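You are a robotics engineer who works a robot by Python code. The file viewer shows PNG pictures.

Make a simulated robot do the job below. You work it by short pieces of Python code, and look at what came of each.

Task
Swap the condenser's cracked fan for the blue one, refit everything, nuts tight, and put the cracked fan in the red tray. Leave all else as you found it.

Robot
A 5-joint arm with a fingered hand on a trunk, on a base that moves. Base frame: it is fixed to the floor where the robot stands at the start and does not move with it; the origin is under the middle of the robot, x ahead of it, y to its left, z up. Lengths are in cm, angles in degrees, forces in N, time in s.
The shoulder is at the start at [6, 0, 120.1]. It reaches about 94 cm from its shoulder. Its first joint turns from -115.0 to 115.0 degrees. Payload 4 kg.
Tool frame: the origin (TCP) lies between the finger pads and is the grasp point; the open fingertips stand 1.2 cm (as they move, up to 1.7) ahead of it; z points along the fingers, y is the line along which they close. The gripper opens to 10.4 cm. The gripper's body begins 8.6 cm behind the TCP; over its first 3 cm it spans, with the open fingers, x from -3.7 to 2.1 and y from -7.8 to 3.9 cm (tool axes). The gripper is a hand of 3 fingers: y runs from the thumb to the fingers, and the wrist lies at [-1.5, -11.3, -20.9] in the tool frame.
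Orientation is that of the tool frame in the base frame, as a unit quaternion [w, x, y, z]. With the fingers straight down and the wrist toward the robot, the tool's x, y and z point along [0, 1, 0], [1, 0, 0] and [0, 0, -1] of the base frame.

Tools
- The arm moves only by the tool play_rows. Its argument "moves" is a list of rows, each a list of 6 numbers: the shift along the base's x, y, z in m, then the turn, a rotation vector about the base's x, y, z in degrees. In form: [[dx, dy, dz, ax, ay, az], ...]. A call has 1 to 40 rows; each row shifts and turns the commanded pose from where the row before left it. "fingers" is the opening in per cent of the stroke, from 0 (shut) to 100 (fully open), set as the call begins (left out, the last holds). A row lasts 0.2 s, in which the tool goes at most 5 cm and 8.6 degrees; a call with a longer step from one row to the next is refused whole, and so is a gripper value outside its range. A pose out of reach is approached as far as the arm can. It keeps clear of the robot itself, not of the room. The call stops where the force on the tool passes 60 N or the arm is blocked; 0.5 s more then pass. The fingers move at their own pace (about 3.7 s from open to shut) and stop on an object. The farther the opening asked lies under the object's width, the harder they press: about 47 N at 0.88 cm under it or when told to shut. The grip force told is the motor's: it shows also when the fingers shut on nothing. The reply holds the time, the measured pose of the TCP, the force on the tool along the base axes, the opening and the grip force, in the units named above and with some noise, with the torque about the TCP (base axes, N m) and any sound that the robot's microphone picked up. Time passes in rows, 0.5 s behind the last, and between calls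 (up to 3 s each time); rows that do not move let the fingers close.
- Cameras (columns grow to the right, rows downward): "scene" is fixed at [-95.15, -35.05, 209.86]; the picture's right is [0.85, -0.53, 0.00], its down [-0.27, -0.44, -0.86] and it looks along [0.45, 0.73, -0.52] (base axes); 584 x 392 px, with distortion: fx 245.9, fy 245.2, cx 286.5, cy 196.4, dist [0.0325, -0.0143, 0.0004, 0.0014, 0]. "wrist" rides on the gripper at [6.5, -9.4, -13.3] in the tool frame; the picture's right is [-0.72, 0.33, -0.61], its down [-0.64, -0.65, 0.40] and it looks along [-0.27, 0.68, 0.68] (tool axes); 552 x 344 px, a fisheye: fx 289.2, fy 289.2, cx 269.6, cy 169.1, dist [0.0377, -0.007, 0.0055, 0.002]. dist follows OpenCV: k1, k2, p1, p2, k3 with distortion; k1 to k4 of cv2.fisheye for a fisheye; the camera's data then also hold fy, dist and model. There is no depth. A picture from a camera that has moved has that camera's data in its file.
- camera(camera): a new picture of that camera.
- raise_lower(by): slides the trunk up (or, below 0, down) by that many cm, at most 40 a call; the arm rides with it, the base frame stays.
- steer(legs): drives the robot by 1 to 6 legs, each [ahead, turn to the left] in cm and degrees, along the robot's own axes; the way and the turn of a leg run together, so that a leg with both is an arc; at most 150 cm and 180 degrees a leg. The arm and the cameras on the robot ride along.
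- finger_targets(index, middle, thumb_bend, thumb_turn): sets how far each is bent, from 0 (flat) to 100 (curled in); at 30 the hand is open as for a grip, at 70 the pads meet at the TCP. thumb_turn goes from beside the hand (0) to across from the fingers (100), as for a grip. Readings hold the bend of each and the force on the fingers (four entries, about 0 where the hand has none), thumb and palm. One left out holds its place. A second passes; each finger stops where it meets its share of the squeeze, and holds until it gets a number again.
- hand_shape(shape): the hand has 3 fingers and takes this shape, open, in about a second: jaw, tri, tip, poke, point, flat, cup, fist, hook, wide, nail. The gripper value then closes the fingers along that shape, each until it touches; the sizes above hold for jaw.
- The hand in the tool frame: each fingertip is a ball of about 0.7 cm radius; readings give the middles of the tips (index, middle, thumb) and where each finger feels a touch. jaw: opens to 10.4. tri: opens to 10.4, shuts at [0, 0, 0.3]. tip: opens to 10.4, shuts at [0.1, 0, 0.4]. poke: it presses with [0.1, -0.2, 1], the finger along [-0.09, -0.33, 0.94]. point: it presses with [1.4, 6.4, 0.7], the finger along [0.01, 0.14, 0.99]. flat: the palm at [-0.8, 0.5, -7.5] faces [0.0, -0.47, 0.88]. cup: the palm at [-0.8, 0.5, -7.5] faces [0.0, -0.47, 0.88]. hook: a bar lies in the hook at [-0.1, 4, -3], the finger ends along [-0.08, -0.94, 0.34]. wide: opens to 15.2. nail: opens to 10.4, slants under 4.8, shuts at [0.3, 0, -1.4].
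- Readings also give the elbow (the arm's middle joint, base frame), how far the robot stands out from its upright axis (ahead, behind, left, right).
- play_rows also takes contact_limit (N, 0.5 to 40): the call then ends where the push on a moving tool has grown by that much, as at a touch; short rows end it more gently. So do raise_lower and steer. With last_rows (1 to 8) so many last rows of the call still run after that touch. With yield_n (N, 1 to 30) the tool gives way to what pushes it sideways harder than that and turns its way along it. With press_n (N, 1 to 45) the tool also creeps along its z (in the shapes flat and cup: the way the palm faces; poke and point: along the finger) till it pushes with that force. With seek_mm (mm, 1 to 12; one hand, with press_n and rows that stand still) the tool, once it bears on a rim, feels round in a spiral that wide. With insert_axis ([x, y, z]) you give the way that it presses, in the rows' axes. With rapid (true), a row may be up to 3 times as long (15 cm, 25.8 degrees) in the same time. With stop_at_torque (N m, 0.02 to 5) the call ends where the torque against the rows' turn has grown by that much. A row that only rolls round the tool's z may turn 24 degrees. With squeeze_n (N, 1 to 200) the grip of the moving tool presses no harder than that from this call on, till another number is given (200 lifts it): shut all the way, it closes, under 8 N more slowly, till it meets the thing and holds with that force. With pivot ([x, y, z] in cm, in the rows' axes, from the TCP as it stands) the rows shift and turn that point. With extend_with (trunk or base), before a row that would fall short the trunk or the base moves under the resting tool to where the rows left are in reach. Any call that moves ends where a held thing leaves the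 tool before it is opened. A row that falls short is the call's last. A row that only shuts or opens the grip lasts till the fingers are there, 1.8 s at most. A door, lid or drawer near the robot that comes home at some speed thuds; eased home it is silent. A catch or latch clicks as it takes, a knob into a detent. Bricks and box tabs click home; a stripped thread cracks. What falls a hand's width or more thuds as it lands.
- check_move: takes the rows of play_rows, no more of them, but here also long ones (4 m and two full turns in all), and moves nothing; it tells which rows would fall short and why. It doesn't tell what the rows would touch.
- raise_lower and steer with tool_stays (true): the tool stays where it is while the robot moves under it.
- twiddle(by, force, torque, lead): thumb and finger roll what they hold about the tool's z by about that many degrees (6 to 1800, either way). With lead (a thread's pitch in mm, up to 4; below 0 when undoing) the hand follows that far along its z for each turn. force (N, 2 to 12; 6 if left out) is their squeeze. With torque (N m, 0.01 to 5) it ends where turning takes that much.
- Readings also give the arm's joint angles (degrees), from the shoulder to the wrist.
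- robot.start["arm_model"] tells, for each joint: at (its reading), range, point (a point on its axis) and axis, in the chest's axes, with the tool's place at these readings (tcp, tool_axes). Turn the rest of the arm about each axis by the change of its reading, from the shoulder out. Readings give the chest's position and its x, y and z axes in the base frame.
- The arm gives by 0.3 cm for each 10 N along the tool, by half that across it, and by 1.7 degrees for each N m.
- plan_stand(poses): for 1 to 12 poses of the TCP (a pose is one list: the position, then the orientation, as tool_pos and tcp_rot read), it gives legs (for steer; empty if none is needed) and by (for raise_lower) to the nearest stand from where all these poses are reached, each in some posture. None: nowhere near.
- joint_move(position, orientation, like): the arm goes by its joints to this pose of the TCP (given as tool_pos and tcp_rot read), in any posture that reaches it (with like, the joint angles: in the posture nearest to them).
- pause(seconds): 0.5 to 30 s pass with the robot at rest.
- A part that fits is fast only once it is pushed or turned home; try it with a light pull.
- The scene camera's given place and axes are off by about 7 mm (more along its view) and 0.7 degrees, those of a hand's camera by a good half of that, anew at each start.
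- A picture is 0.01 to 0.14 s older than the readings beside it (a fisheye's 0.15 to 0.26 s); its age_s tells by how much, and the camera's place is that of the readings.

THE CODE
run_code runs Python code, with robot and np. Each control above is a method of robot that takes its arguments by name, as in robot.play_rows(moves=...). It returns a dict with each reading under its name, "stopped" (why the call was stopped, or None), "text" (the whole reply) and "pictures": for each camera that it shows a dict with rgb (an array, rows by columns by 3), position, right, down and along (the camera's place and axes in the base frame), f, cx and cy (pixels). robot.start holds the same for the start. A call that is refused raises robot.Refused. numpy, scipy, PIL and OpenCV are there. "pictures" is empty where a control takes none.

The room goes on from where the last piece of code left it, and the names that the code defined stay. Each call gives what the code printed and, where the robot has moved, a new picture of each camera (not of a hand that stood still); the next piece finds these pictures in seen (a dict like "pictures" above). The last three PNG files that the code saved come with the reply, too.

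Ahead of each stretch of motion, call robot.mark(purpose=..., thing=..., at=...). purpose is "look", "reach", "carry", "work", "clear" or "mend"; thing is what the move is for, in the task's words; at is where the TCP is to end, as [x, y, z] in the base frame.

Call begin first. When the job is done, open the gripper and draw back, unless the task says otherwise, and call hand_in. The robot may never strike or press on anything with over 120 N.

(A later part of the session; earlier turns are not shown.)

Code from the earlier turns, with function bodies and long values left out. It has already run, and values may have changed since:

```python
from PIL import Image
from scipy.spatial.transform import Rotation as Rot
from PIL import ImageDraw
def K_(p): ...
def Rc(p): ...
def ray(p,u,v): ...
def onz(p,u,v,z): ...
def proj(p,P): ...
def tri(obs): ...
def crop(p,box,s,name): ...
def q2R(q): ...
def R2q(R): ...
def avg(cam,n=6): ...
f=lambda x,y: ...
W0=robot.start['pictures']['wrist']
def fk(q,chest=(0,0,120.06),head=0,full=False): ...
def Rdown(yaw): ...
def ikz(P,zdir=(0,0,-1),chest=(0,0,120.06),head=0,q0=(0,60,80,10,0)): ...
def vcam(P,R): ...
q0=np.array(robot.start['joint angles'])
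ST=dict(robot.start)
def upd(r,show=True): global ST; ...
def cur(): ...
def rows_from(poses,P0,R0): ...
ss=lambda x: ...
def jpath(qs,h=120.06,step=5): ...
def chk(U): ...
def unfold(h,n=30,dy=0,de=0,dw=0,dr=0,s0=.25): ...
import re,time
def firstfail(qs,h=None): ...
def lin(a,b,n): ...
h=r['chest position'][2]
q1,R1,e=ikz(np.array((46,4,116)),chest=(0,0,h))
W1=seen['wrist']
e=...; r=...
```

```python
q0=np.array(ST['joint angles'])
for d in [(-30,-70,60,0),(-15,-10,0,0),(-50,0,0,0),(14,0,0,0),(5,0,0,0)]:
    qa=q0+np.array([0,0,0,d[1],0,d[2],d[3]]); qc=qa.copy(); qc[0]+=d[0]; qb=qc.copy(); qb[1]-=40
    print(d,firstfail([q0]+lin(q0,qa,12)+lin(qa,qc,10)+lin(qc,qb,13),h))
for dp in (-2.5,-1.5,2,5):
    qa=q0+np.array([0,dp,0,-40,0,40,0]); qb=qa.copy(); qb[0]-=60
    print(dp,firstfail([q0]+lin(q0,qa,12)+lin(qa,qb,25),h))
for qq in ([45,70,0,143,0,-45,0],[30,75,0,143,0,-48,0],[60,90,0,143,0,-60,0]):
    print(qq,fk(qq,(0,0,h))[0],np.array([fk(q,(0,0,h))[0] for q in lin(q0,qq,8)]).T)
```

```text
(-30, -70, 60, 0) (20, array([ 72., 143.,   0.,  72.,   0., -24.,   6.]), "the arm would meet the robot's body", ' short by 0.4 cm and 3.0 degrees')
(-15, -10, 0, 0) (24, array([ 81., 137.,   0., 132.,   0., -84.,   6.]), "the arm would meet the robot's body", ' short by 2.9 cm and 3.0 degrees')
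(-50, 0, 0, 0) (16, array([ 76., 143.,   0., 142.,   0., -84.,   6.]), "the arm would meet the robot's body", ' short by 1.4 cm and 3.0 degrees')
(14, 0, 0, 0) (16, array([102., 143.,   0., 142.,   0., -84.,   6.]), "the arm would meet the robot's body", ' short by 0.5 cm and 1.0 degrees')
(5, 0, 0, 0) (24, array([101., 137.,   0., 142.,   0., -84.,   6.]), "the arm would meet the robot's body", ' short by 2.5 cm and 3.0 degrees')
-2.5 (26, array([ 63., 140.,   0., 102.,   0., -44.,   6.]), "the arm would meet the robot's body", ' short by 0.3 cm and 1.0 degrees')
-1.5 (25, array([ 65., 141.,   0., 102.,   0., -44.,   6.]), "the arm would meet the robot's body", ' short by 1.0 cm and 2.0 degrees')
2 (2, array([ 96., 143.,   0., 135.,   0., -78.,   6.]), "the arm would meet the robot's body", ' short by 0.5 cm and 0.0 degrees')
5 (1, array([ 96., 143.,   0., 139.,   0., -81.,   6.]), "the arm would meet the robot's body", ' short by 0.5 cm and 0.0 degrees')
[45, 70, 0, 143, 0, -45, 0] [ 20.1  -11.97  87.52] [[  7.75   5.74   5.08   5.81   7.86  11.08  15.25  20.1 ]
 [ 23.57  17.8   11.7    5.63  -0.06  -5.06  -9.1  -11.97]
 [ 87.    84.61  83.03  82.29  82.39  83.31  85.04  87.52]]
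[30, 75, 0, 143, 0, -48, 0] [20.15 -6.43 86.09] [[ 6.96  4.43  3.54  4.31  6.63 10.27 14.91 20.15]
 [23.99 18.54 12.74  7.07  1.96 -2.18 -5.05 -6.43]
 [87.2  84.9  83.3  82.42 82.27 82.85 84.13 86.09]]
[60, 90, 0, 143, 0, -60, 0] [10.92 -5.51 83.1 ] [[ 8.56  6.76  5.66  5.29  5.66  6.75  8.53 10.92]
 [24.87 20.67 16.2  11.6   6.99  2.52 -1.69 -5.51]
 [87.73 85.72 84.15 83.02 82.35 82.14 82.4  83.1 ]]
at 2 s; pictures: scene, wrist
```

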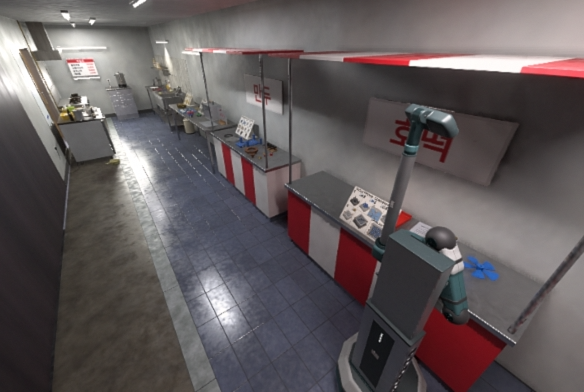

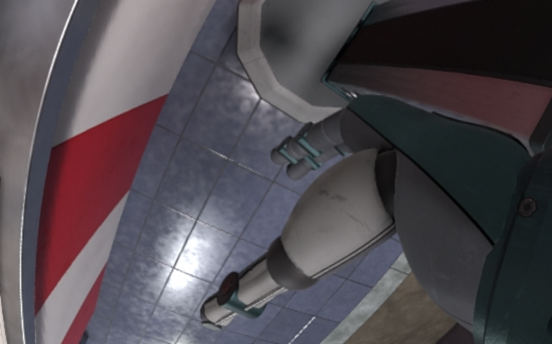

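```python
qq=[50,75,0,143,0,-48,0]
p,T=fk(qq,(0,0,h)); print(p)
try:
    r=upd(robot.joint_move(position=[float(x) for x in p],orientation=[float(x) for x in R2q(Rot.from_matrix(T))],like=qq)); print(r['text'])
except robot.Refused as e: print('refused',e)
```

```text
[ 17.1  -10.89  86.09]
refused it found no way there; nothing moved
at 2 s; pictures: scene, wrist
```

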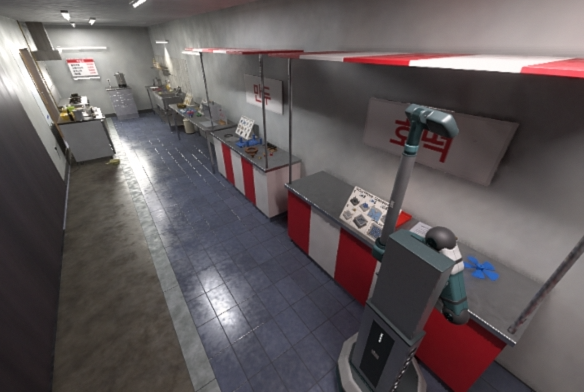

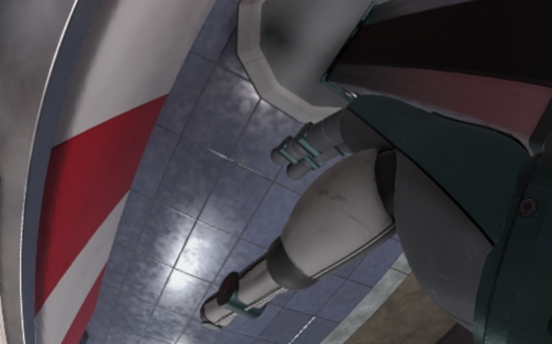

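```python
for yaw in (100,92,88,84,80,76,72,69,66):
    qa=q0.copy(); qa[1]=140.3; qa[3]=102; qa[5]=-44
    qc=qa.copy(); qc[0]=yaw; qb=qc.copy(); qb[1]=120.3
    print(yaw,firstfail([q0]+lin(q0,qa,10)+lin(qa,qc,10)+lin(qc,qb,20),h))
```

```text
100 (22, array([100., 138.,   0., 102.,   0., -44.,   6.]), "the arm would meet the robot's body", ' short by 1.1 cm and 1.0 degrees')
92 (21, array([ 92., 139.,   0., 102.,   0., -44.,   6.]), "the arm would meet the robot's body", ' short by 0.4 cm and 0.0 degrees')
88 (21, array([ 88., 139.,   0., 102.,   0., -44.,   6.]), "the arm would meet the robot's body", ' short by 0.4 cm and 0.0 degrees')
84 (22, array([ 84., 138.,   0., 102.,   0., -44.,   6.]), "the arm would meet the robot's body", ' short by 1.3 cm and 1.0 degrees')
80 (22, array([ 80., 138.,   0., 102.,   0., -44.,   6.]), "the arm would meet the robot's body", ' short by 1.2 cm and 1.0 degrees')
76 (22, array([ 76., 138.,   0., 102.,   0., -44.,   6.]), "the arm would meet the robot's body", ' short by 0.7 cm and 0.0 degrees')
72 (23, array([ 72., 137.,   0., 102.,   0., -44.,   6.]), "the arm would meet the robot's body", ' short by 1.2 cm and 1.0 degrees')
69 (23, array([ 69., 137.,   0., 102.,   0., -44.,   6.]), "the arm would meet the robot's body", ' short by 0.6 cm and 0.0 degrees')
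66 (24, array([ 66., 136.,   0., 102.,   0., -44.,   6.]), "the arm would meet the robot's body", ' short by 1.1 cm and 1.0 degrees')
at 2 s; pictures: scene, wrist
```

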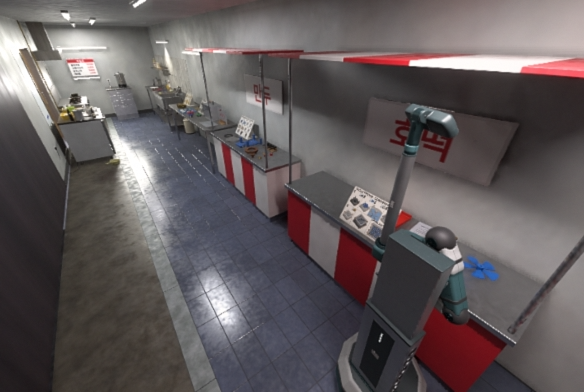

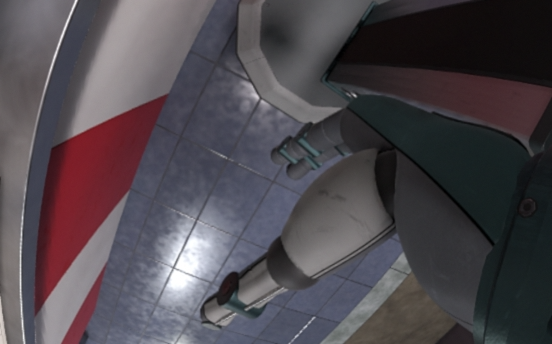

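```python
def Q(y,p,e=102,w=-44): return np.array([y,p,0,e,0,w,6.1])
path=[q0]+lin(q0,Q(90,141),4)+lin(Q(90,141),Q(76,140.3),2)+lin(Q(76,140.3),Q(66,138.3),2)
print(firstfail(path,h))
y,p=66,138.3
for it in range(12):
    n=40-len(path)+1; n=min(n,16)
    r=firstfail(path+lin(Q(y,p),Q(y-1.5*n,p),n),h)
    k=n if r is None else r[0]-len(path)
    ymin=y-1.5*k
    y2=ymin+1.0
    r2=firstfail(path+[Q(y2,p)]+lin(Q(y2,p),Q(y2,p-.5*(n-1)),n-1),h)
    k=n-1 if r2 is None else r2[0]-len(path)-1
    pmin=p-.5*k
    print(it,'ymin',ymin,'at p',p,'pmin',pmin,'at y',y2,r is None,r2 is None)
    if r2 is None or y2>=y: break
    y,p=y2,pmin+.3; path.append(Q(y,p))
```

```text
None
0 ymin 55.5 at p 138.3 pmin 134.3 at y 56.5 False False
1 ymin 50.5 at p 134.60000000000002 pmin 129.60000000000002 at y 51.5 False False
2 ymin 53.0 at p 129.90000000000003 pmin 130.90000000000003 at y 54.0 False False
at 2 s; pictures: scene, wrist
```

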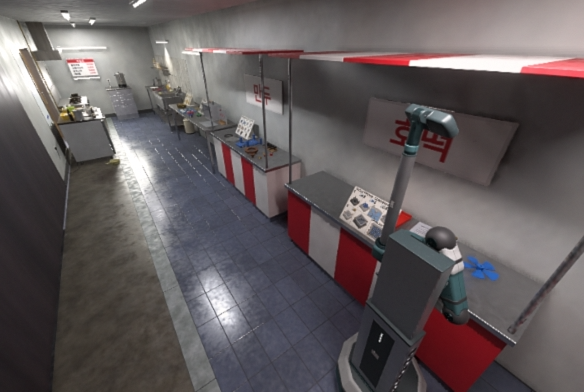

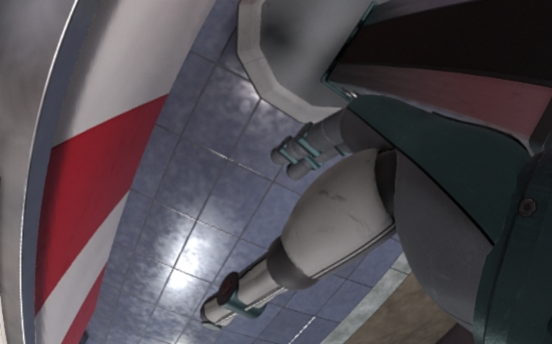

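```python
def explore(e,w):
    Qe=lambda y,p:Q(y,p,e,w)
    path=[q0]+lin(q0,Qe(90,141),5)+lin(Qe(90,141),Qe(76,140.3),2)+lin(Qe(76,140.3),Qe(66,138.3),2)+[Qe(60,137)]
    print(e,w,firstfail(path,h))
    y,p=60,137
    for it in range(8):
        n=16
        r=firstfail(path+lin(Qe(y,p),Qe(y-1.5*n,p),n),h)
        k=n if r is None else r[0]-len(path)
        ymin=y-1.5*k
        y2=ymin+1.0
        r2=firstfail(path+lin(Qe(y,p),Qe(y2,p),2)+lin(Qe(y2,p),Qe(y2,p-(n-2)),n-2),h)
        k=n-2 if r2 is None else r2[0]-len(path)-2
        pmin=p-k
        print(it,'ymin',ymin,'at p',p,'pmin',pmin,'at y',y2,r and r[2:],r2 and r2[2:], fk(Qe(y2,pmin),(0,0,h))[0])
        if r2 is None or y2>=y or len(path)>21: break
        path+=[Qe(y2,p),Qe(y2,pmin+.3)]; y,p=y2,pmin+.3
explore(80,-44); explore(60,-44)
```

```text
80 -44 None
0 ymin 51.0 at p 137 pmin 130 at y 52.0 ("the arm would meet the robot's body", ' short by 0.2 cm and 3.0 degrees') ("the arm would meet the robot's body", ' short by 0.5 cm and 0.0 degrees') [14.58 -7.94 54.05]
1 ymin 50.5 at p 130.3 pmin 129.3 at y 51.5 ("the arm would meet the robot's body", ' short by 0.3 cm and 2.0 degrees') ("the arm would meet the robot's body", ' short by 0.5 cm and 0.0 degrees') [15.27 -8.64 54.2 ]
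2 ymin 50.0 at p 129.60000000000002 pmin 128.60000000000002 at y 51.0 ("the arm would meet the robot's body", ' short by 0.5 cm and 2.0 degrees') ("the arm would meet the robot's body", ' short by 0.6 cm and 0.0 degrees') [15.96 -9.32 54.36]
3 ymin 49.5 at p 128.90000000000003 pmin 127.90000000000003 at y 50.5 ("the arm would meet the robot's body", ' short by 0.6 cm and 3.0 degrees') ("the arm would meet the robot's body", ' short by 1.0 cm and 1.0 degrees') [ 16.67 -10.    54.53]
4 ymin 52.0 at p 128.20000000000005 pmin 131.20000000000005 at y 53.0 ("the arm would meet the robot's body", ' short by 0.5 cm and 0.0 degrees') ("the arm would meet the robot's body", ' short by 0.5 cm and 0.0 degrees') [13.42 -6.74 53.83]
60 -44 None
0 ymin 52.5 at p 137 pmin 132 at y 53.5 ("the arm would meet the robot's body", ' short by 0.6 cm and 2.0 degrees') ("the arm would meet the robot's body", ' short by 1.3 cm and 1.0 degrees') [ 24.54 -21.9   52.27]
1 ymin 50.5 at p 132.3 pmin 129.3 at y 51.5 ("the arm would meet the robot's body", ' short by 0.8 cm and 2.0 degrees') ("the arm would meet the robot's body", ' short by 0.7 cm and 0.0 degrees') [ 27.7  -24.26  53.71]
2 ymin 51.5 at p 129.60000000000002 pmin 130.60000000000002 at y 52.5 ("the arm would meet the robot's body", ' short by 0.3 cm and 1.0 degrees') ("the arm would meet the robot's body", ' short by 0.4 cm and 1.0 degrees') [ 26.14 -23.17  53.  ]
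at 2 s; pictures: scene, wrist
```

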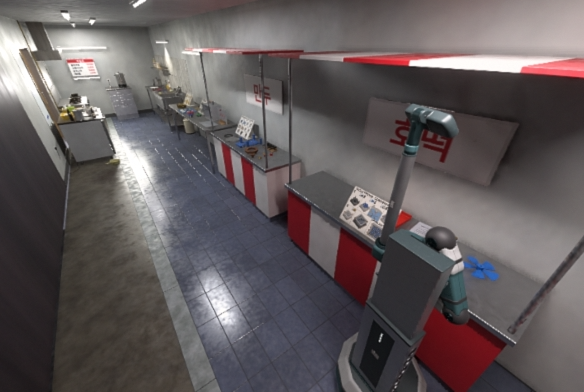

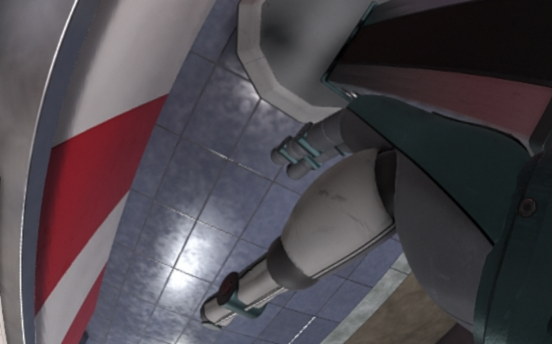

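```python
def jm(qq,like=True):
    p,T=fk(qq,(0,0,h))
    kw=dict(like=[float(x) for x in qq]) if like else {}
    try:
        r=upd(robot.joint_move(position=[float(x) for x in p],orientation=[float(x) for x in R2q(Rot.from_matrix(T))],**kw)); print(r['text']); return True
    except robot.Refused as e: print(qq,p,'refused',e); return False
for qq in ([80,70,0,140,0,-45,6],[92,75,0,140,0,-48,6],[96,90,0,135,0,-60,6]):
    if jm(qq): break
```

```text
[80, 70, 0, 140, 0, -45, 6] [ 11.58 -20.88  86.87] refused it found no way there; nothing moved
[92, 75, 0, 140, 0, -48, 6] [  7.22 -18.56  85.25] refused it found no way there; nothing moved
[96, 90, 0, 135, 0, -60, 6] [  6.36 -14.48  79.9 ] refused it found no way there; nothing moved
at 2 s; pictures: scene, wrist
```

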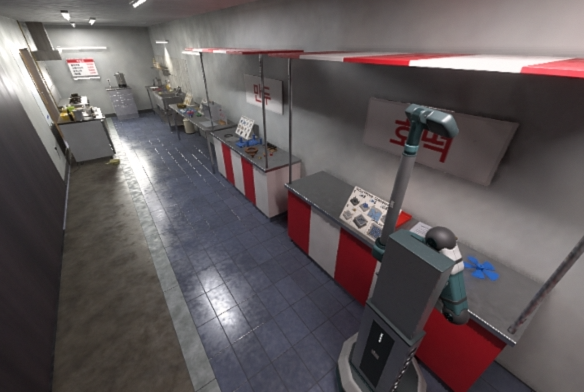

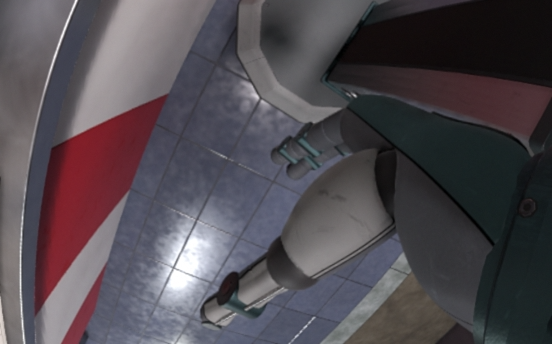

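```python
S1=avg('scene',8)
im=Image.fromarray((255*(S1['rgb']/255.)**.6).astype(np.uint8)).crop((370,205,490,345)).resize((960,1120),Image.BICUBIC)
d=ImageDraw.Draw(im)
p,T,pts=fk(q0,(0,0,h),full=True)
for uv in proj(S1,pts):
    x,y=(uv+.5-[370,205])*8; d.ellipse((x-4,y-4,x+4,y+4),outline='yellow')
im.save('a.png')
```

```text
at 2 s; pictures: a.png
```

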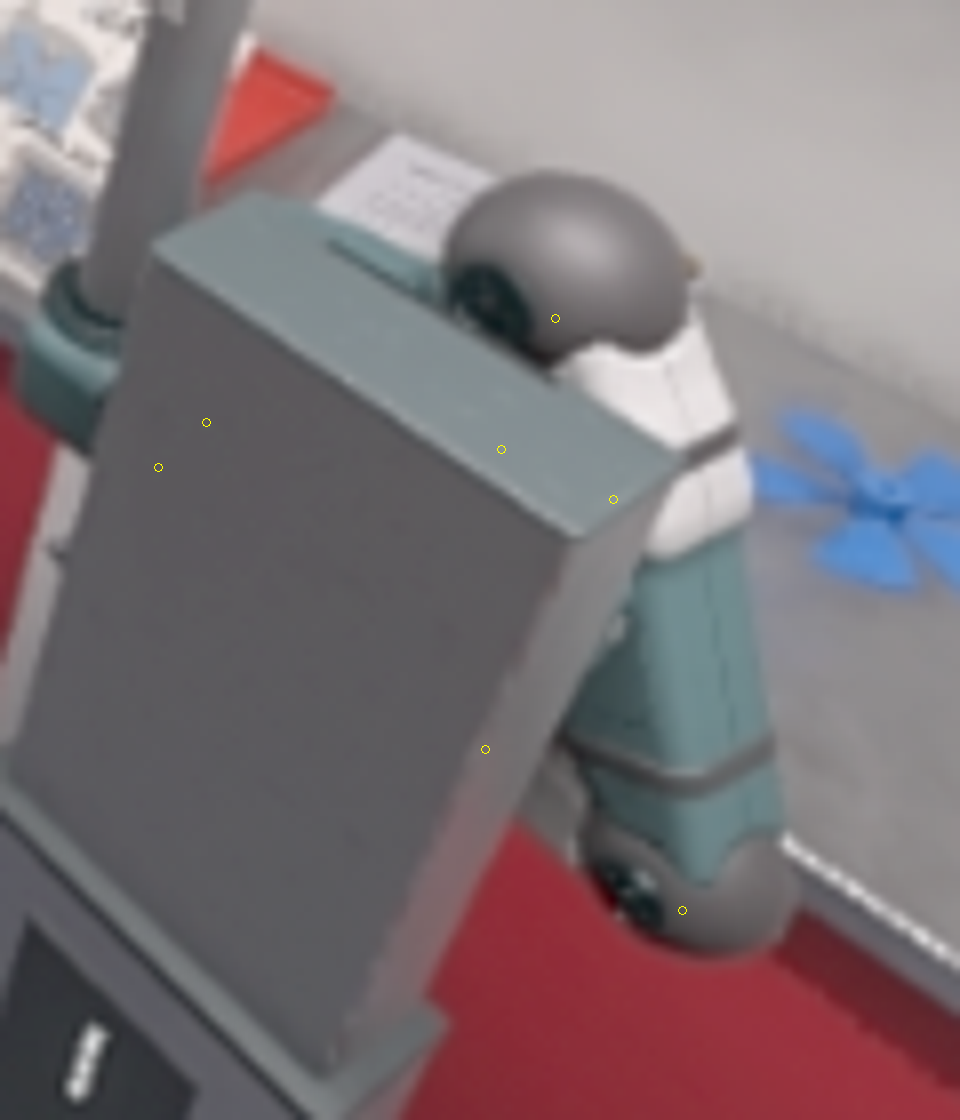

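```python
def jrows(qs):
    U=[(lambda p,T:(p,Rot.from_matrix(T)))(*fk(q,(0,0,h))) for q in qs]
    return rows_from(U[1:],*U[0])
q0=np.array(ST['joint angles']); qb=q0.copy(); qb[1]-=24; qb[5]+=12
r=upd(robot.play_rows(moves=jrows([q0]+lin(q0,qb,8)))); print(r['text'])
```

```text
t 3.1 pos [10.84, 26.63, 88.91] F [0.7, 0.9, -0.5] T [-0.02, -0.02, 0.0] gap 10.37 g 0.1 stop None
t: 3.1
tool_pos: [10.84, 26.63, 88.91]
tcp_rot: [-0.467, 0.878, -0.1, 0.034]
ft_force: [0.7, 0.9, -0.5]
wrist_torque: [-0.02, -0.02, 0.0]
finger_gap: 10.37
grasp_force: 0.1
shape: jaw
bend: [30.0, 30.0, 30.0, 97.0]
finger forces: [0.1, 0.1, 0.0, 0.1, 0.1, 0.0]
fingertips: [[0.54, 5.79, 0.29], [-1.11, 5.9, 0.39], [-0.02, -5.89, 0.17]]
joint angles: [96.1, 139.2, 0.0, 142.0, 0.0, -82.1, 6.1]
elbow: [3.84, -19.41, 106.67]
out of reach, approached as far as the arm can: row 2 (row 2: the arm would meet the robot's body; short by 1.9 cm and 1.0 degrees)
joints allow a turn about the tool's z of: [0.0, 0.0]
trunk travel left (down, up): [-86.4, 12.6]
robot x, y, heading: [-0.07, -0.03, -0.0]
stands out: [28.6, 28.6, 32.6, 32.6]
chest position: [-0.09, 0.04, 134.94]
chest axes: [[1.0, 0.0, 0.0], [0.0, 1.0, -0.0004], [0.0, 0.0004, 1.0]]
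at 3 s; pictures: scene, wrist
```

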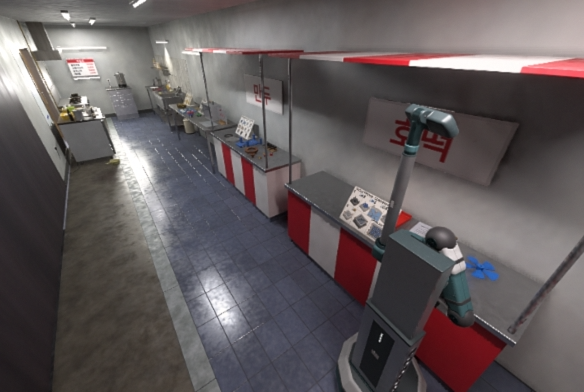

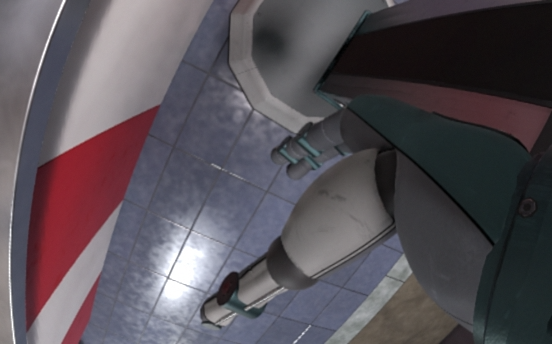

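```python
q0=np.array(ST['joint angles'])
for j,d in [(1,-10),(1,10),(0,-40),(0,14)]:
    qb=q0.copy(); qb[j]+=d
    r=firstfail([q0]+lin(q0,qb,40),h); print(j,d,r, r and q0[j]+d*r[0]/40)
for d in (3,5,8):
    qb=q0.copy(); qb[1]-=d*5
    print(d,firstfail([q0]+lin(q0,qb,5),h))
```

```text
1 -10 None None
1 10 None None
0 -40 (2, array([ 94., 139.,   0., 142.,   0., -82.,   6.]), "the arm would meet the robot's body", ' short by 0.4 cm and 1.0 degrees') 94.1
0 14 None None
3 (1, array([ 96., 136.,   0., 142.,   0., -82.,   6.]), "the arm would meet the robot's body", ' short by 2.8 cm and 3.0 degrees')
5 (1, array([ 96., 134.,   0., 142.,   0., -82.,   6.]), "the arm would meet the robot's body", ' short by 4.6 cm and 5.0 degrees')
8 (1, array([ 96., 131.,   0., 142.,   0., -82.,   6.]), "the arm would meet the robot's body", ' short by 7.4 cm and 8.0 degrees')
at 3 s; pictures: scene, wrist
```

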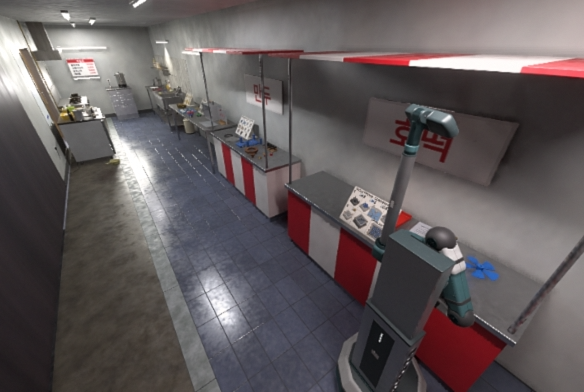

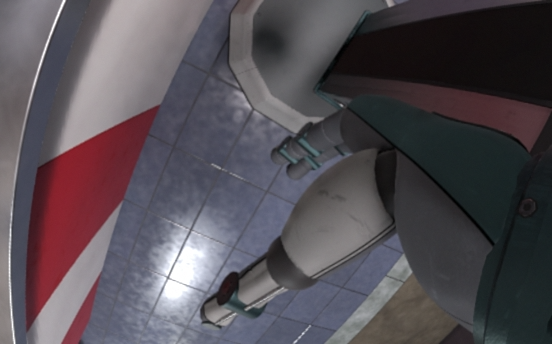

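```python
for d in (0.001,.15,.25,.3,.35,.4,.5,.7):
    qb=q0.copy(); qb[1]-=d*40
    t=robot.check_move(moves=jrows([q0]+lin(q0,qb,40)))['text']
    print(d,re.sub(r'(\d+, ){6,}','... ',t),fk(qb,(0,0,h))[0])
```

```text
0.001 every row is in reach
fingertips at the last pose, as now bent (base frame): [[10.5, 23.5, 84.1], [8.9, 23.9, 84.0], [11.6, 30.0, 93.8]] [10.74 26.64 88.88]
0.15 every row is in reach
fingertips at the last pose, as now bent (base frame): [[10.1, 18.1, 81.8], [8.4, 18.5, 81.8], [11.3, 25.5, 90.8]] [10.21 21.74 86.33]
0.25 every row is in reach
fingertips at the last pose, as now bent (base frame): [[9.7, 14.4, 80.7], [8.0, 14.7, 80.6], [10.9, 22.4, 89.1]] [ 9.85 18.32 84.91]
0.3 would fall short: row ... 40 (row 3: the arm would meet the robot's body; short by 0.3 cm and 0.0 degrees; no clear posture reaches the last pose from here; with extend_with the robot looks for a place from which the rows are in reach)
fingertips at the last pose, as now bent (base frame): [[9.3, 12.5, 80.2], [7.6, 12.8, 80.1], [10.5, 20.8, 88.4]] [ 9.66 16.57 84.29]
0.35 would fall short: row ... 40 (row 2: the arm would meet the robot's body; short by 0.3 cm and 0.0 degrees; no clear posture reaches the last pose from here; with extend_with the robot looks for a place from which the rows are in reach)
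fingertips at the last pose, as now bent (base frame): [[9.2, 10.5, 79.8], [7.6, 10.9, 79.7], [10.6, 19.1, 87.6]] [ 9.47 14.8  83.73]
0.4 would fall short: row ... 40 (row 1: the arm would meet the robot's body; short by 0.3 cm and 0.0 degrees; another posture of the arm reaches the last pose; with extend_with the robot looks for a place from which the rows are in reach)
fingertips at the last pose, as now bent (base frame): [[8.9, 8.6, 79.4], [7.2, 9.0, 79.3], [10.2, 17.5, 87.0]] [ 9.28 13.01 83.23]
0.5 would fall short: row ... 40 (row 1: the arm would meet the robot's body; short by 0.5 cm and 1.0 degrees; another posture of the arm reaches the last pose; with extend_with the robot looks for a place from which the rows are in reach)
fingertips at the last pose, as now bent (base frame): [[8.5, 4.7, 79.0], [6.8, 5.1, 78.8], [9.9, 14.1, 85.9]] [ 8.89  9.39 82.43]
0.7 would fall short: row ... 40 (row 1: the arm would meet the robot's body; short by 0.6 cm and 1.0 degrees; another posture of the arm reaches the last pose; with extend_with the robot looks for a place from which the rows are in reach)
fingertips at the last pose, as now bent (base frame): [[7.7, -3.1, 78.8], [6.0, -2.8, 78.6], [9.2, 7.1, 84.3]] [ 8.1   2.03 81.6 ]
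at 3 s; pictures: scene, wrist
```

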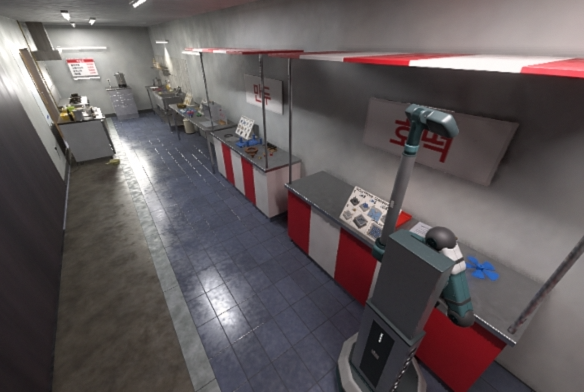

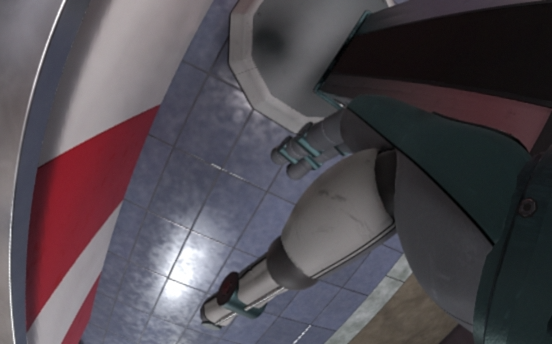

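```python
for n,d in ((38,.25),(38,.27),(30,.25),(10,.25)):
    qa=q0.copy(); qa[1]-=d*n; qb=qa.copy(); qb[1]-=4
    print(n,d,firstfail([q0]+lin(q0,qa,n)+lin(qa,qb,2),h))
    qb=qa.copy(); qb[1]+=2
    print('  back',firstfail([q0]+lin(q0,qa,n)+lin(qa,qb,2),h))
for d in (16,20,25,40,60):
    qb=q0.copy(); qb[1]-=d
    print(d,firstfail([q0,qb],h))
```

```text
38 0.25 (39, array([ 96., 128.,   0., 142.,   0., -82.,   6.]), "the arm would meet the robot's body", ' short by 1.8 cm and 2.0 degrees')
  back (39, array([ 96., 131.,   0., 142.,   0., -82.,   6.]), "the arm would meet the robot's body", ' short by 0.7 cm and 1.0 degrees')
38 0.27 (27, array([ 96., 132.,   0., 142.,   0., -82.,   6.]), "the arm would meet the robot's body", ' short by 0.3 cm and 0.0 degrees')
  back (27, array([ 96., 132.,   0., 142.,   0., -82.,   6.]), "the arm would meet the robot's body", ' short by 0.3 cm and 0.0 degrees')
30 0.25 (31, array([ 96., 130.,   0., 142.,   0., -82.,   6.]), "the arm would meet the robot's body", ' short by 1.9 cm and 2.0 degrees')
  back (31, array([ 96., 133.,   0., 142.,   0., -82.,   6.]), "the arm would meet the robot's body", ' short by 0.5 cm and 1.0 degrees')
10 0.25 (11, array([ 96., 135.,   0., 142.,   0., -82.,   6.]), "the arm would meet the robot's body", ' short by 1.9 cm and 2.0 degrees')
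  back (11, array([ 96., 138.,   0., 142.,   0., -82.,   6.]), "the arm would meet the robot's body", ' short by 0.7 cm and 1.0 degrees')
16 (1, array([ 96., 123.,   0., 142.,   0., -82.,   6.]), "the arm would meet the robot's body", ' short by 14.8 cm and 16.0 degrees')
20 (1, array([ 96., 119.,   0., 142.,   0., -82.,   6.]), "the arm would meet the robot's body", ' short by 18.5 cm and 20.0 degrees')
25 (1, array([ 96., 114.,   0., 142.,   0., -82.,   6.]), "the arm would meet the robot's body", ' short by 23.1 cm and 25.0 degrees')
40 (1, array([ 96.,  99.,   0., 142.,   0., -82.,   6.]), "the arm would meet the robot's body", ' short by 36.5 cm and 40.0 degrees')
60 (1, array([ 96.,  79.,   0., 142.,   0., -82.,   6.]), "the arm would meet the robot's body", ' short by 53.4 cm and 60.0 degrees')
at 3 s; pictures: scene, wrist
```

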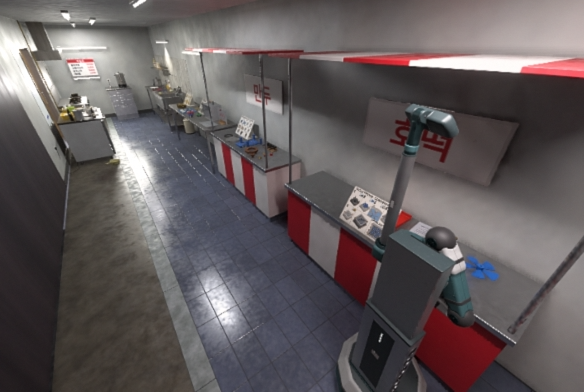

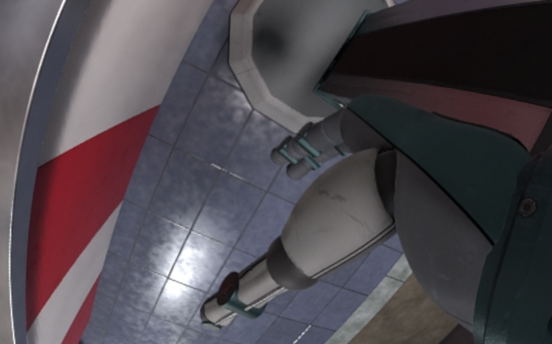

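```python
for j,d,n in [(1,1,1),(1,2,1),(1,3,1),(1,6,12),(3,-20,10),(3,4,4),(5,30,10),(6,30,10),(0,-20,10),(0,-20,4),(0,10,10)]:
    qb=q0.copy(); qb[j]+=d
    print(j,d,n,firstfail([q0]+lin(q0,qb,n),h))
def endok(q):
    U=[(lambda p,T:(p,Rot.from_matrix(T)))(*fk(x,(0,0,h))) for x in (q0,q)]
    t=chk(U)
    return '.' if 'every row' in t else 'o' if 'another posture' in t else 't' if 'trunk moved' in t else 'X'
ps=list(range(154,100,-3))
print(ps)
for y in (108,96,80,65,55,45,35,20,0):
    print('%4d'%y,' '.join(endok(Q(y,p,80,-44)) for p in ps))
```

```text
1 1 1 (1, array([ 96., 140.,   0., 142.,   0., -82.,   6.]), "the arm would meet the robot's body", ' short by 0.7 cm and 1.0 degrees')
1 2 1 (1, array([ 96., 141.,   0., 142.,   0., -82.,   6.]), "the arm would meet the robot's body", ' short by 1.7 cm and 2.0 degrees')
1 3 1 (1, array([ 96., 142.,   0., 142.,   0., -82.,   6.]), "the arm would meet the robot's body", ' short by 2.6 cm and 3.0 degrees')
1 6 12 (2, array([ 96., 140.,   0., 142.,   0., -82.,   6.]), "the arm would meet the robot's body", ' short by 0.5 cm and 1.0 degrees')
3 -20 10 (3, array([ 96., 139.,   0., 136.,   0., -82.,   6.]), "the arm would meet the robot's body", ' short by 1.5 cm and 2.0 degrees')
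3 4 4 (3, array([ 96., 139.,   0., 145.,   0., -82.,   6.]), "the arm would meet the robot's body", ' short by 0.5 cm and 1.0 degrees')
5 30 10 (3, array([ 96., 139.,   0., 142.,   0., -73.,   6.]), "the arm would meet the robot's body", ' short by 0.9 cm and 2.0 degrees')
6 30 10 None
0 -20 10 (1, array([ 94., 139.,   0., 142.,   0., -82.,   6.]), "the arm would meet the robot's body", ' short by 0.6 cm and 1.0 degrees')
0 -20 4 (1, array([ 91., 139.,   0., 142.,   0., -82.,   6.]), "the arm would meet the robot's body", ' short by 2.2 cm and 5.0 degrees')
0 10 10 (6, array([102., 139.,   0., 142.,   0., -82.,   6.]), "the arm would meet the robot's body", ' short by 0.5 cm and 1.0 degrees')
[154, 151, 148, 145, 142, 139, 136, 133, 130, 127, 124, 121, 118, 115, 112, 109, 106, 103]
 108 t X X t o o t t t t t o o o o o o o
  96 X X t t o o t t t t o o o o o o o o
  80 X X t o o o t t t t o o o o o o o o
  65 X t t t t t t t t t t o o o o o o o
  55 X X X t t t t t t t t t o o o o o o
  45 X X X t t t t t t t t t t o o o o o
  35 X X X t t t t t t t t t o o o o o o
  20 X X X t X t t t t t o o o o o o o o
   0 t t t t t t t t t t o o o o o o o o
at 3 s; pictures: scene, wrist
```

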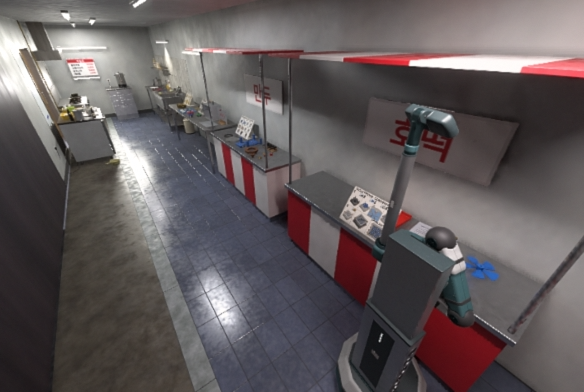

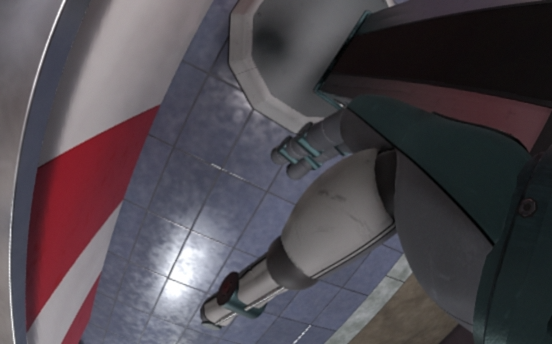

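```python
q0=np.array(ST['joint angles']); qb=q0.copy(); qb[1]-=0.6
r=upd(robot.play_rows(moves=jrows([q0]+lin(q0,qb,6)))); print(r['text'])
q0=np.array(ST['joint angles'])
for j,d,n in [(1,-30,10),(1,3,3),(3,-20,10),(0,-20,10)]:
    qb=q0.copy(); qb[j]+=d
    print(j,d,n,firstfail([q0]+lin(q0,qb,n),h))
```

```text
t 4.3 pos [10.83, 26.62, 88.93] F [0.3, 0.5, -0.5] T [0.01, 0.03, 0.02] gap 10.37 g 0.2 stop None
t: 4.3
tool_pos: [10.83, 26.62, 88.93]
tcp_rot: [-0.467, 0.878, -0.1, 0.034]
ft_force: [0.3, 0.5, -0.5]
wrist_torque: [0.01, 0.03, 0.02]
finger_gap: 10.37
grasp_force: 0.2
shape: jaw
bend: [30.0, 30.0, 30.0, 97.0]
finger forces: [0.1, 0.0, 0.1, 0.1, 0.0, 0.0]
fingertips: [[0.54, 5.79, 0.29], [-1.11, 5.9, 0.39], [-0.02, -5.89, 0.17]]
joint angles: [96.1, 139.2, 0.0, 142.0, 0.0, -82.3, 6.1]
elbow: [4.02, -18.92, 107.02]
joints allow a turn about the tool's z of: [0.0, 0.0]
trunk travel left (down, up): [-86.4, 12.6]
robot x, y, heading: [-0.07, -0.03, -0.0]
stands out: [28.6, 28.6, 32.6, 32.6]
chest position: [-0.09, -0.0, 134.94]
chest axes: [[1.0, 0.0, 0.0], [0.0, 1.0, -0.0001], [0.0, 0.0001, 1.0]]
1 -30 10 (1, array([ 96., 136.,   0., 142.,   0., -82.,   6.]), "the arm would meet the robot's body", ' short by 2.8 cm and 3.0 degrees')
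1 3 3 (1, array([ 96., 140.,   0., 142.,   0., -82.,   6.]), "the arm would meet the robot's body", ' short by 0.7 cm and 1.0 degrees')
3 -20 10 (1, array([ 96., 139.,   0., 140.,   0., -82.,   6.]), "the arm would meet the robot's body", ' short by 1.2 cm and 1.0 degrees')
0 -20 10 (1, array([ 94., 139.,   0., 142.,   0., -82.,   6.]), "the arm would meet the robot's body", ' short by 0.9 cm and 2.0 degrees')
at 4 s; pictures: scene, wrist
```

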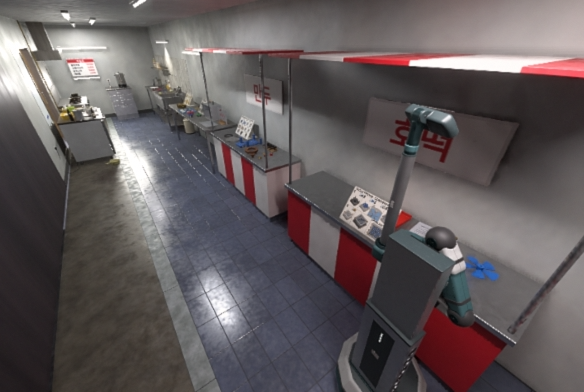

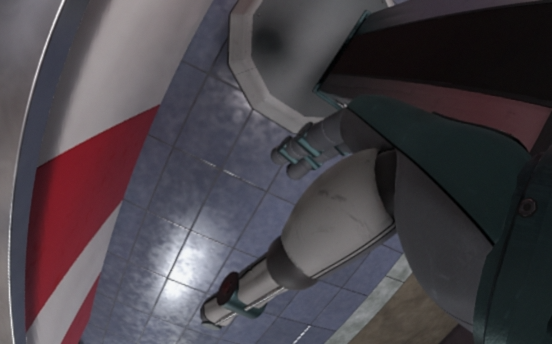

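```python
from scipy.optimize import minimize_scalar
p0,_=fk(q0,(0,0,h))
for dp,rot in [(-15,8.4),(-16,8.4),(-17,8.4),(-18,8.4),(-17,14),(-20,20)]:
    mk=lambda e:q0+np.array([0,dp,0,e,0,rot-dp-e,0])
    m=minimize_scalar(lambda e:np.linalg.norm(fk(mk(e),(0,0,h))[0]-p0),bounds=(-20,4.5),method='bounded')
    print(dp,rot,mk(m.x),round(m.fun,2),robot.check_move(moves=jrows([q0,mk(m.x)]))['text'].split('\n')[0])
```

```text
-15 8.4 [ 96.1  124.2    0.   145.19   0.   -62.09   6.1 ] 3.76 would fall short: row 1 (row 1: the arm would meet the robot's body; short by 3.8 cm and 8.0 degrees; another posture of the arm reaches the last pose; with extend_with the robot looks for a place from which the rows are in reach)
-16 8.4 [ 96.1 123.2   0.  145.6   0.  -61.5   6.1] 4.2 would fall short: row 1 (row 1: the arm would meet the robot's body; short by 4.2 cm and 8.0 degrees; another posture of the arm reaches the last pose; with extend_with the robot looks for a place from which the rows are in reach)
-17 8.4 [ 96.1  122.2    0.   146.02   0.   -60.92   6.1 ] 4.63 would fall short: row 1 (row 1: the arm would meet the robot's body; short by 4.6 cm and 8.0 degrees; another posture of the arm reaches the last pose; with extend_with the robot looks for a place from which the rows are in reach)
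-18 8.4 [ 96.1  121.2    0.   146.43   0.   -60.33   6.1 ] 5.06 would fall short: row 1 (row 1: the arm would meet the robot's body; short by 5.1 cm and 8.0 degrees; another posture of the arm reaches the last pose; with extend_with the robot looks for a place from which the rows are in reach)
-17 14 [ 96.1  122.2    0.   143.54   0.   -52.84   6.1 ] 3.05 would fall short: row 1 (row 1: the arm would meet the robot's body; short by 3.0 cm and 14.0 degrees; another posture of the arm reaches the last pose; with extend_with the robot looks for a place from which the rows are in reach)
-20 20 [ 96.1  119.2    0.   141.75   0.   -42.05   6.1 ] 3.05 would fall short: row 1 (row 1: the arm would meet the robot's body; short by 3.0 cm and 20.0 degrees; another posture of the arm reaches the last pose; with extend_with the robot looks for a place from which the rows are in reach)
at 4 s; pictures: scene, wrist
```

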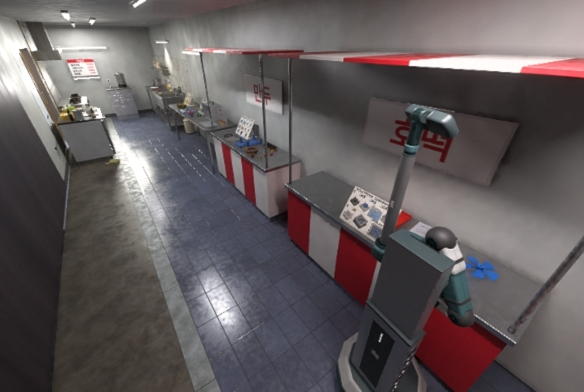

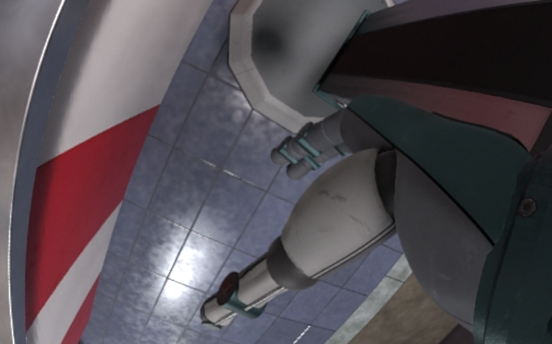

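```python
done=False
for qq,like in (([80,70,0,140,0,-45,6],True),([96.1,100,0,142,0,-60,6.1],True),([96.1,121,0,142,0,-70,6.1],True),([96.1,121,0,142,0,-70,6.1],False),([70,112,0,110,0,-44,6.1],True),([30,110,0,110,0,-44,6.1],True)):
    t0=time.time()
    if jm(qq,like): done=True;break
    print(time.time()-t0)
```

```text
[80, 70, 0, 140, 0, -45, 6] [ 11.58 -20.88  86.87] refused it found no way there; nothing moved
1.5440399646759033
[96.1, 100, 0, 142, 0, -60, 6.1] [ 7.97  0.74 82.03] refused it found no way there; nothing moved
1.4692602157592773
[96.1, 121, 0, 142, 0, -70, 6.1] [ 9.58 15.84 84.06] refused it found no way there; nothing moved
1.0544366836547852
[96.1, 121, 0, 142, 0, -70, 6.1] [ 9.58 15.84 84.06] refused it found no way there; nothing moved
1.059804916381836
[70, 112, 0, 110, 0, -44, 6.1] [10.02 -5.55 66.29] refused it found no way there; nothing moved
1.471827745437622
[30, 110, 0, 110, 0, -44, 6.1] [14.71 -2.87 66.56] refused it found no way there; nothing moved
1.7826282978057861
at 4 s; pictures: scene, wrist
```

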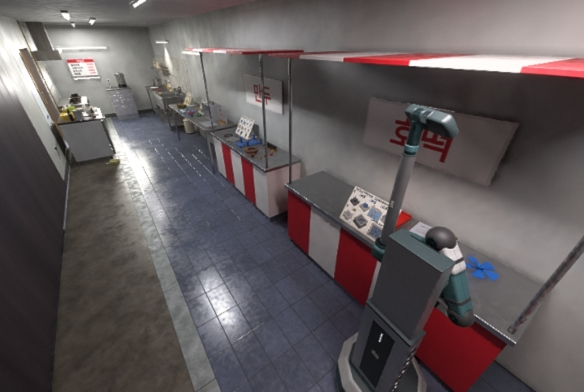

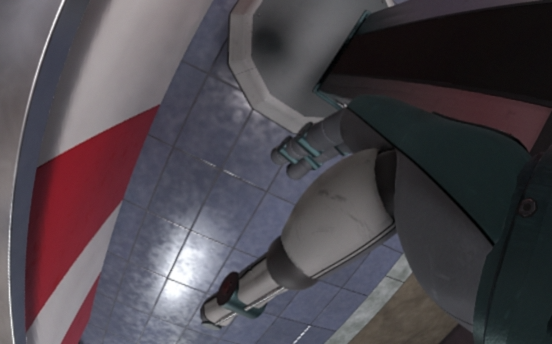

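```python
a=np.radians(96.1)
r=upd(robot.play_rows(moves=[[0]*6]*6,press_n=3,insert_axis=[float(np.cos(a)),float(-np.sin(a)),0.0])); print(r['text'])
q0=np.array(ST['joint angles'])
for j,d,n in [(1,-30,10),(1,3,3)]:
    qb=q0.copy(); qb[j]+=d
    print(j,d,n,firstfail([q0]+lin(q0,qb,n),h))
```

```text
t 4.7 pos [10.83, 26.62, 88.94] F [-0.3, -0.2, 0.2] T [0.01, 0.01, 0.01] gap 10.37 g 0.1 stop None
t: 4.7
tool_pos: [10.83, 26.62, 88.94]
tcp_rot: [-0.467, 0.878, -0.1, 0.034]
ft_force: [-0.3, -0.2, 0.2]
wrist_torque: [0.01, 0.01, 0.01]
finger_gap: 10.37
grasp_force: 0.1
shape: jaw
bend: [30.0, 30.0, 30.0, 97.0]
finger forces: [0.0, 0.0, 0.0, 0.0, 0.1, 0.0]
fingertips: [[0.54, 5.79, 0.29], [-1.11, 5.9, 0.39], [-0.02, -5.89, 0.17]]
joint angles: [96.1, 139.2, 0.0, 142.0, 0.0, -82.3, 6.1]
elbow: [4.02, -18.92, 107.02]
out of reach, approached as far as the arm can: row 1 (row 1: the arm would meet the robot's body; short by 0.0 cm and 0.0 degrees)
joints allow a turn about the tool's z of: [0.0, 0.0]
trunk travel left (down, up): [-86.4, 12.6]
robot x, y, heading: [-0.07, -0.03, -0.0]
stands out: [28.6, 28.6, 32.6, 32.6]
chest position: [-0.09, -0.0, 134.94]
chest axes: [[1.0, 0.0, 0.0], [0.0, 1.0, -0.0001], [0.0, 0.0001, 1.0]]
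1 -30 10 (1, array([ 96., 136.,   0., 142.,   0., -82.,   6.]), "the arm would meet the robot's body", ' short by 2.8 cm and 3.0 degrees')
1 3 3 (1, array([ 96., 140.,   0., 142.,   0., -82.,   6.]), "the arm would meet the robot's body", ' short by 0.7 cm and 1.0 degrees')
at 5 s; pictures: scene, wrist
```

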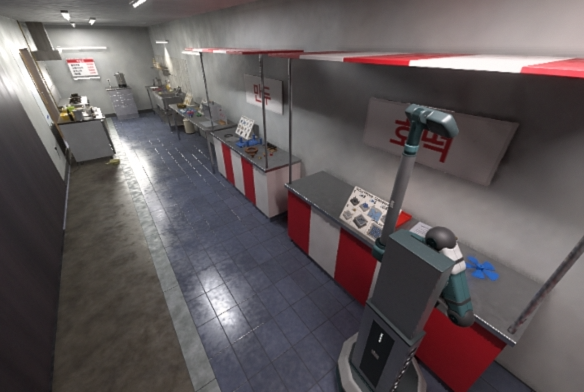

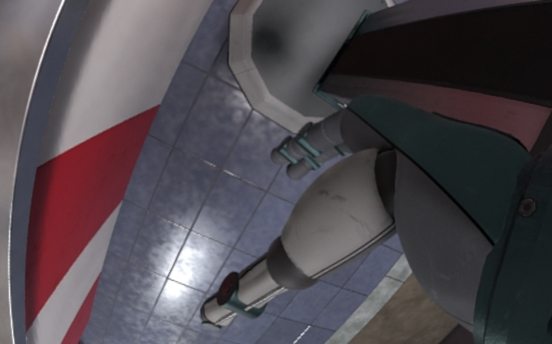

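```python
r=upd(robot.raise_lower(by=3,tool_stays=True)); print(r['text'])
h=r['chest position'][2]
q0=np.array(ST['joint angles'])
for j,d,n in [(1,-30,10),(1,3,3)]:
    qb=q0.copy(); qb[j]+=d
    print(j,d,n,firstfail([q0]+lin(q0,qb,n),h))
```

```text
t 5.2 pos [10.83, 26.62, 88.94] F [0.4, -0.8, 0.4] T [-0.03, 0.0, -0.04] gap 10.37 g 0.0 stop None
t: 5.2
tool_pos: [10.83, 26.62, 88.94]
tcp_rot: [-0.467, 0.878, -0.1, 0.034]
ft_force: [0.4, -0.8, 0.4]
wrist_torque: [-0.03, 0.0, -0.04]
finger_gap: 10.37
grasp_force: 0.0
shape: jaw
bend: [30.0, 30.0, 30.0, 97.0]
finger forces: [0.1, 0.1, 0.0, 0.0, 0.1, 0.1]
fingertips: [[0.54, 5.79, 0.29], [-1.11, 5.9, 0.39], [-0.02, -5.89, 0.17]]
joint angles: [96.1, 139.2, 0.0, 142.0, 0.0, -82.3, 6.1]
elbow: [4.02, -18.92, 107.02]
out of reach, approached as far as the arm can: row 1
trunk travel left (down, up): [-86.4, 12.6]
robot x, y, heading: [-0.07, -0.03, -0.0]
stands out: [28.6, 28.6, 32.6, 32.6]
chest position: [-0.09, -0.0, 134.94]
chest axes: [[1.0, 0.0, 0.0], [0.0, 1.0, -0.0001], [0.0, 0.0001, 1.0]]
1 -30 10 (1, array([ 96., 136.,   0., 142.,   0., -82.,   6.]), "the arm would meet the robot's body", ' short by 2.8 cm and 3.0 degrees')
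1 3 3 (1, array([ 96., 140.,   0., 142.,   0., -82.,   6.]), "the arm would meet the robot's body", ' short by 0.7 cm and 1.0 degrees')
at 5 s; pictures: scene, wrist
```

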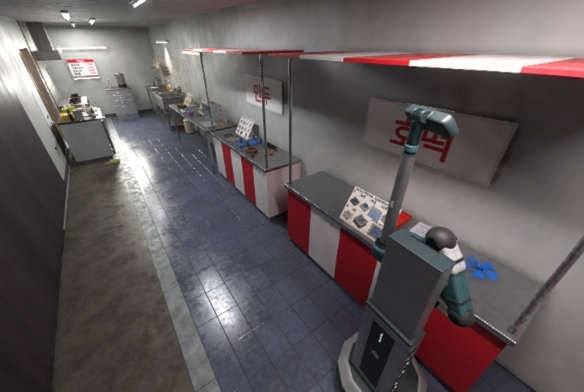

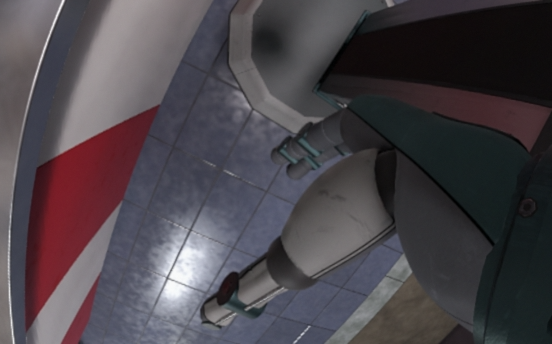

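```python
q0=np.array(ST['joint angles'])
Pm,Rm=cur()
def rel_pose(dq):
    pa,Ta=fk(q0,(0,0,h)); pb,Tb=fk(q0+dq,(0,0,h))
    return Pm+pb-pa, Rot.from_matrix(Tb)*Rot.from_matrix(Ta).inv()*Rm
for d in (12,8,4,2,1,.6,.4,.3,.2,.15,.1):
    dq=np.array([0,-d,0,0,0,0,0.]); P,R=rel_pose(dq)
    try:
        r=upd(robot.joint_move(position=[float(x) for x in P],orientation=[float(x) for x in R2q(R)],like=[float(x) for x in q0+dq])); print(d,r['text']); break
    except robot.Refused as e: print(d,'refused',e)
def free():
    global q0,h
    q0=np.array(ST['joint angles']); h=ST['chest position'][2]
    for j,d,n in [(1,-30,10),(1,3,3)]:
        qb=q0.copy(); qb[j]+=d
        print(j,d,n,firstfail([q0]+lin(q0,qb,n),h))
free()
```

```text
12 refused it found no way there; nothing moved
8 refused it found no way there; nothing moved
4 refused it found no way there; nothing moved
2 refused it found no way there; nothing moved
1 refused it found no way there; nothing moved
0.6 refused it found no way there; nothing moved
0.4 refused it found no way there; nothing moved
0.3 refused it found no way there; nothing moved
0.2 refused it found no way there; nothing moved
0.15 refused it found no way there; nothing moved
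0.1 refused it found no way there; nothing moved
1 -30 10 (1, array([ 96., 136.,   0., 142.,   0., -82.,   6.]), "the arm would meet the robot's body", ' short by 2.8 cm and 3.0 degrees')
1 3 3 (1, array([ 96., 140.,   0., 142.,   0., -82.,   6.]), "the arm would meet the robot's body", ' short by 0.7 cm and 1.0 degrees')
at 5 s; pictures: scene, wrist
```

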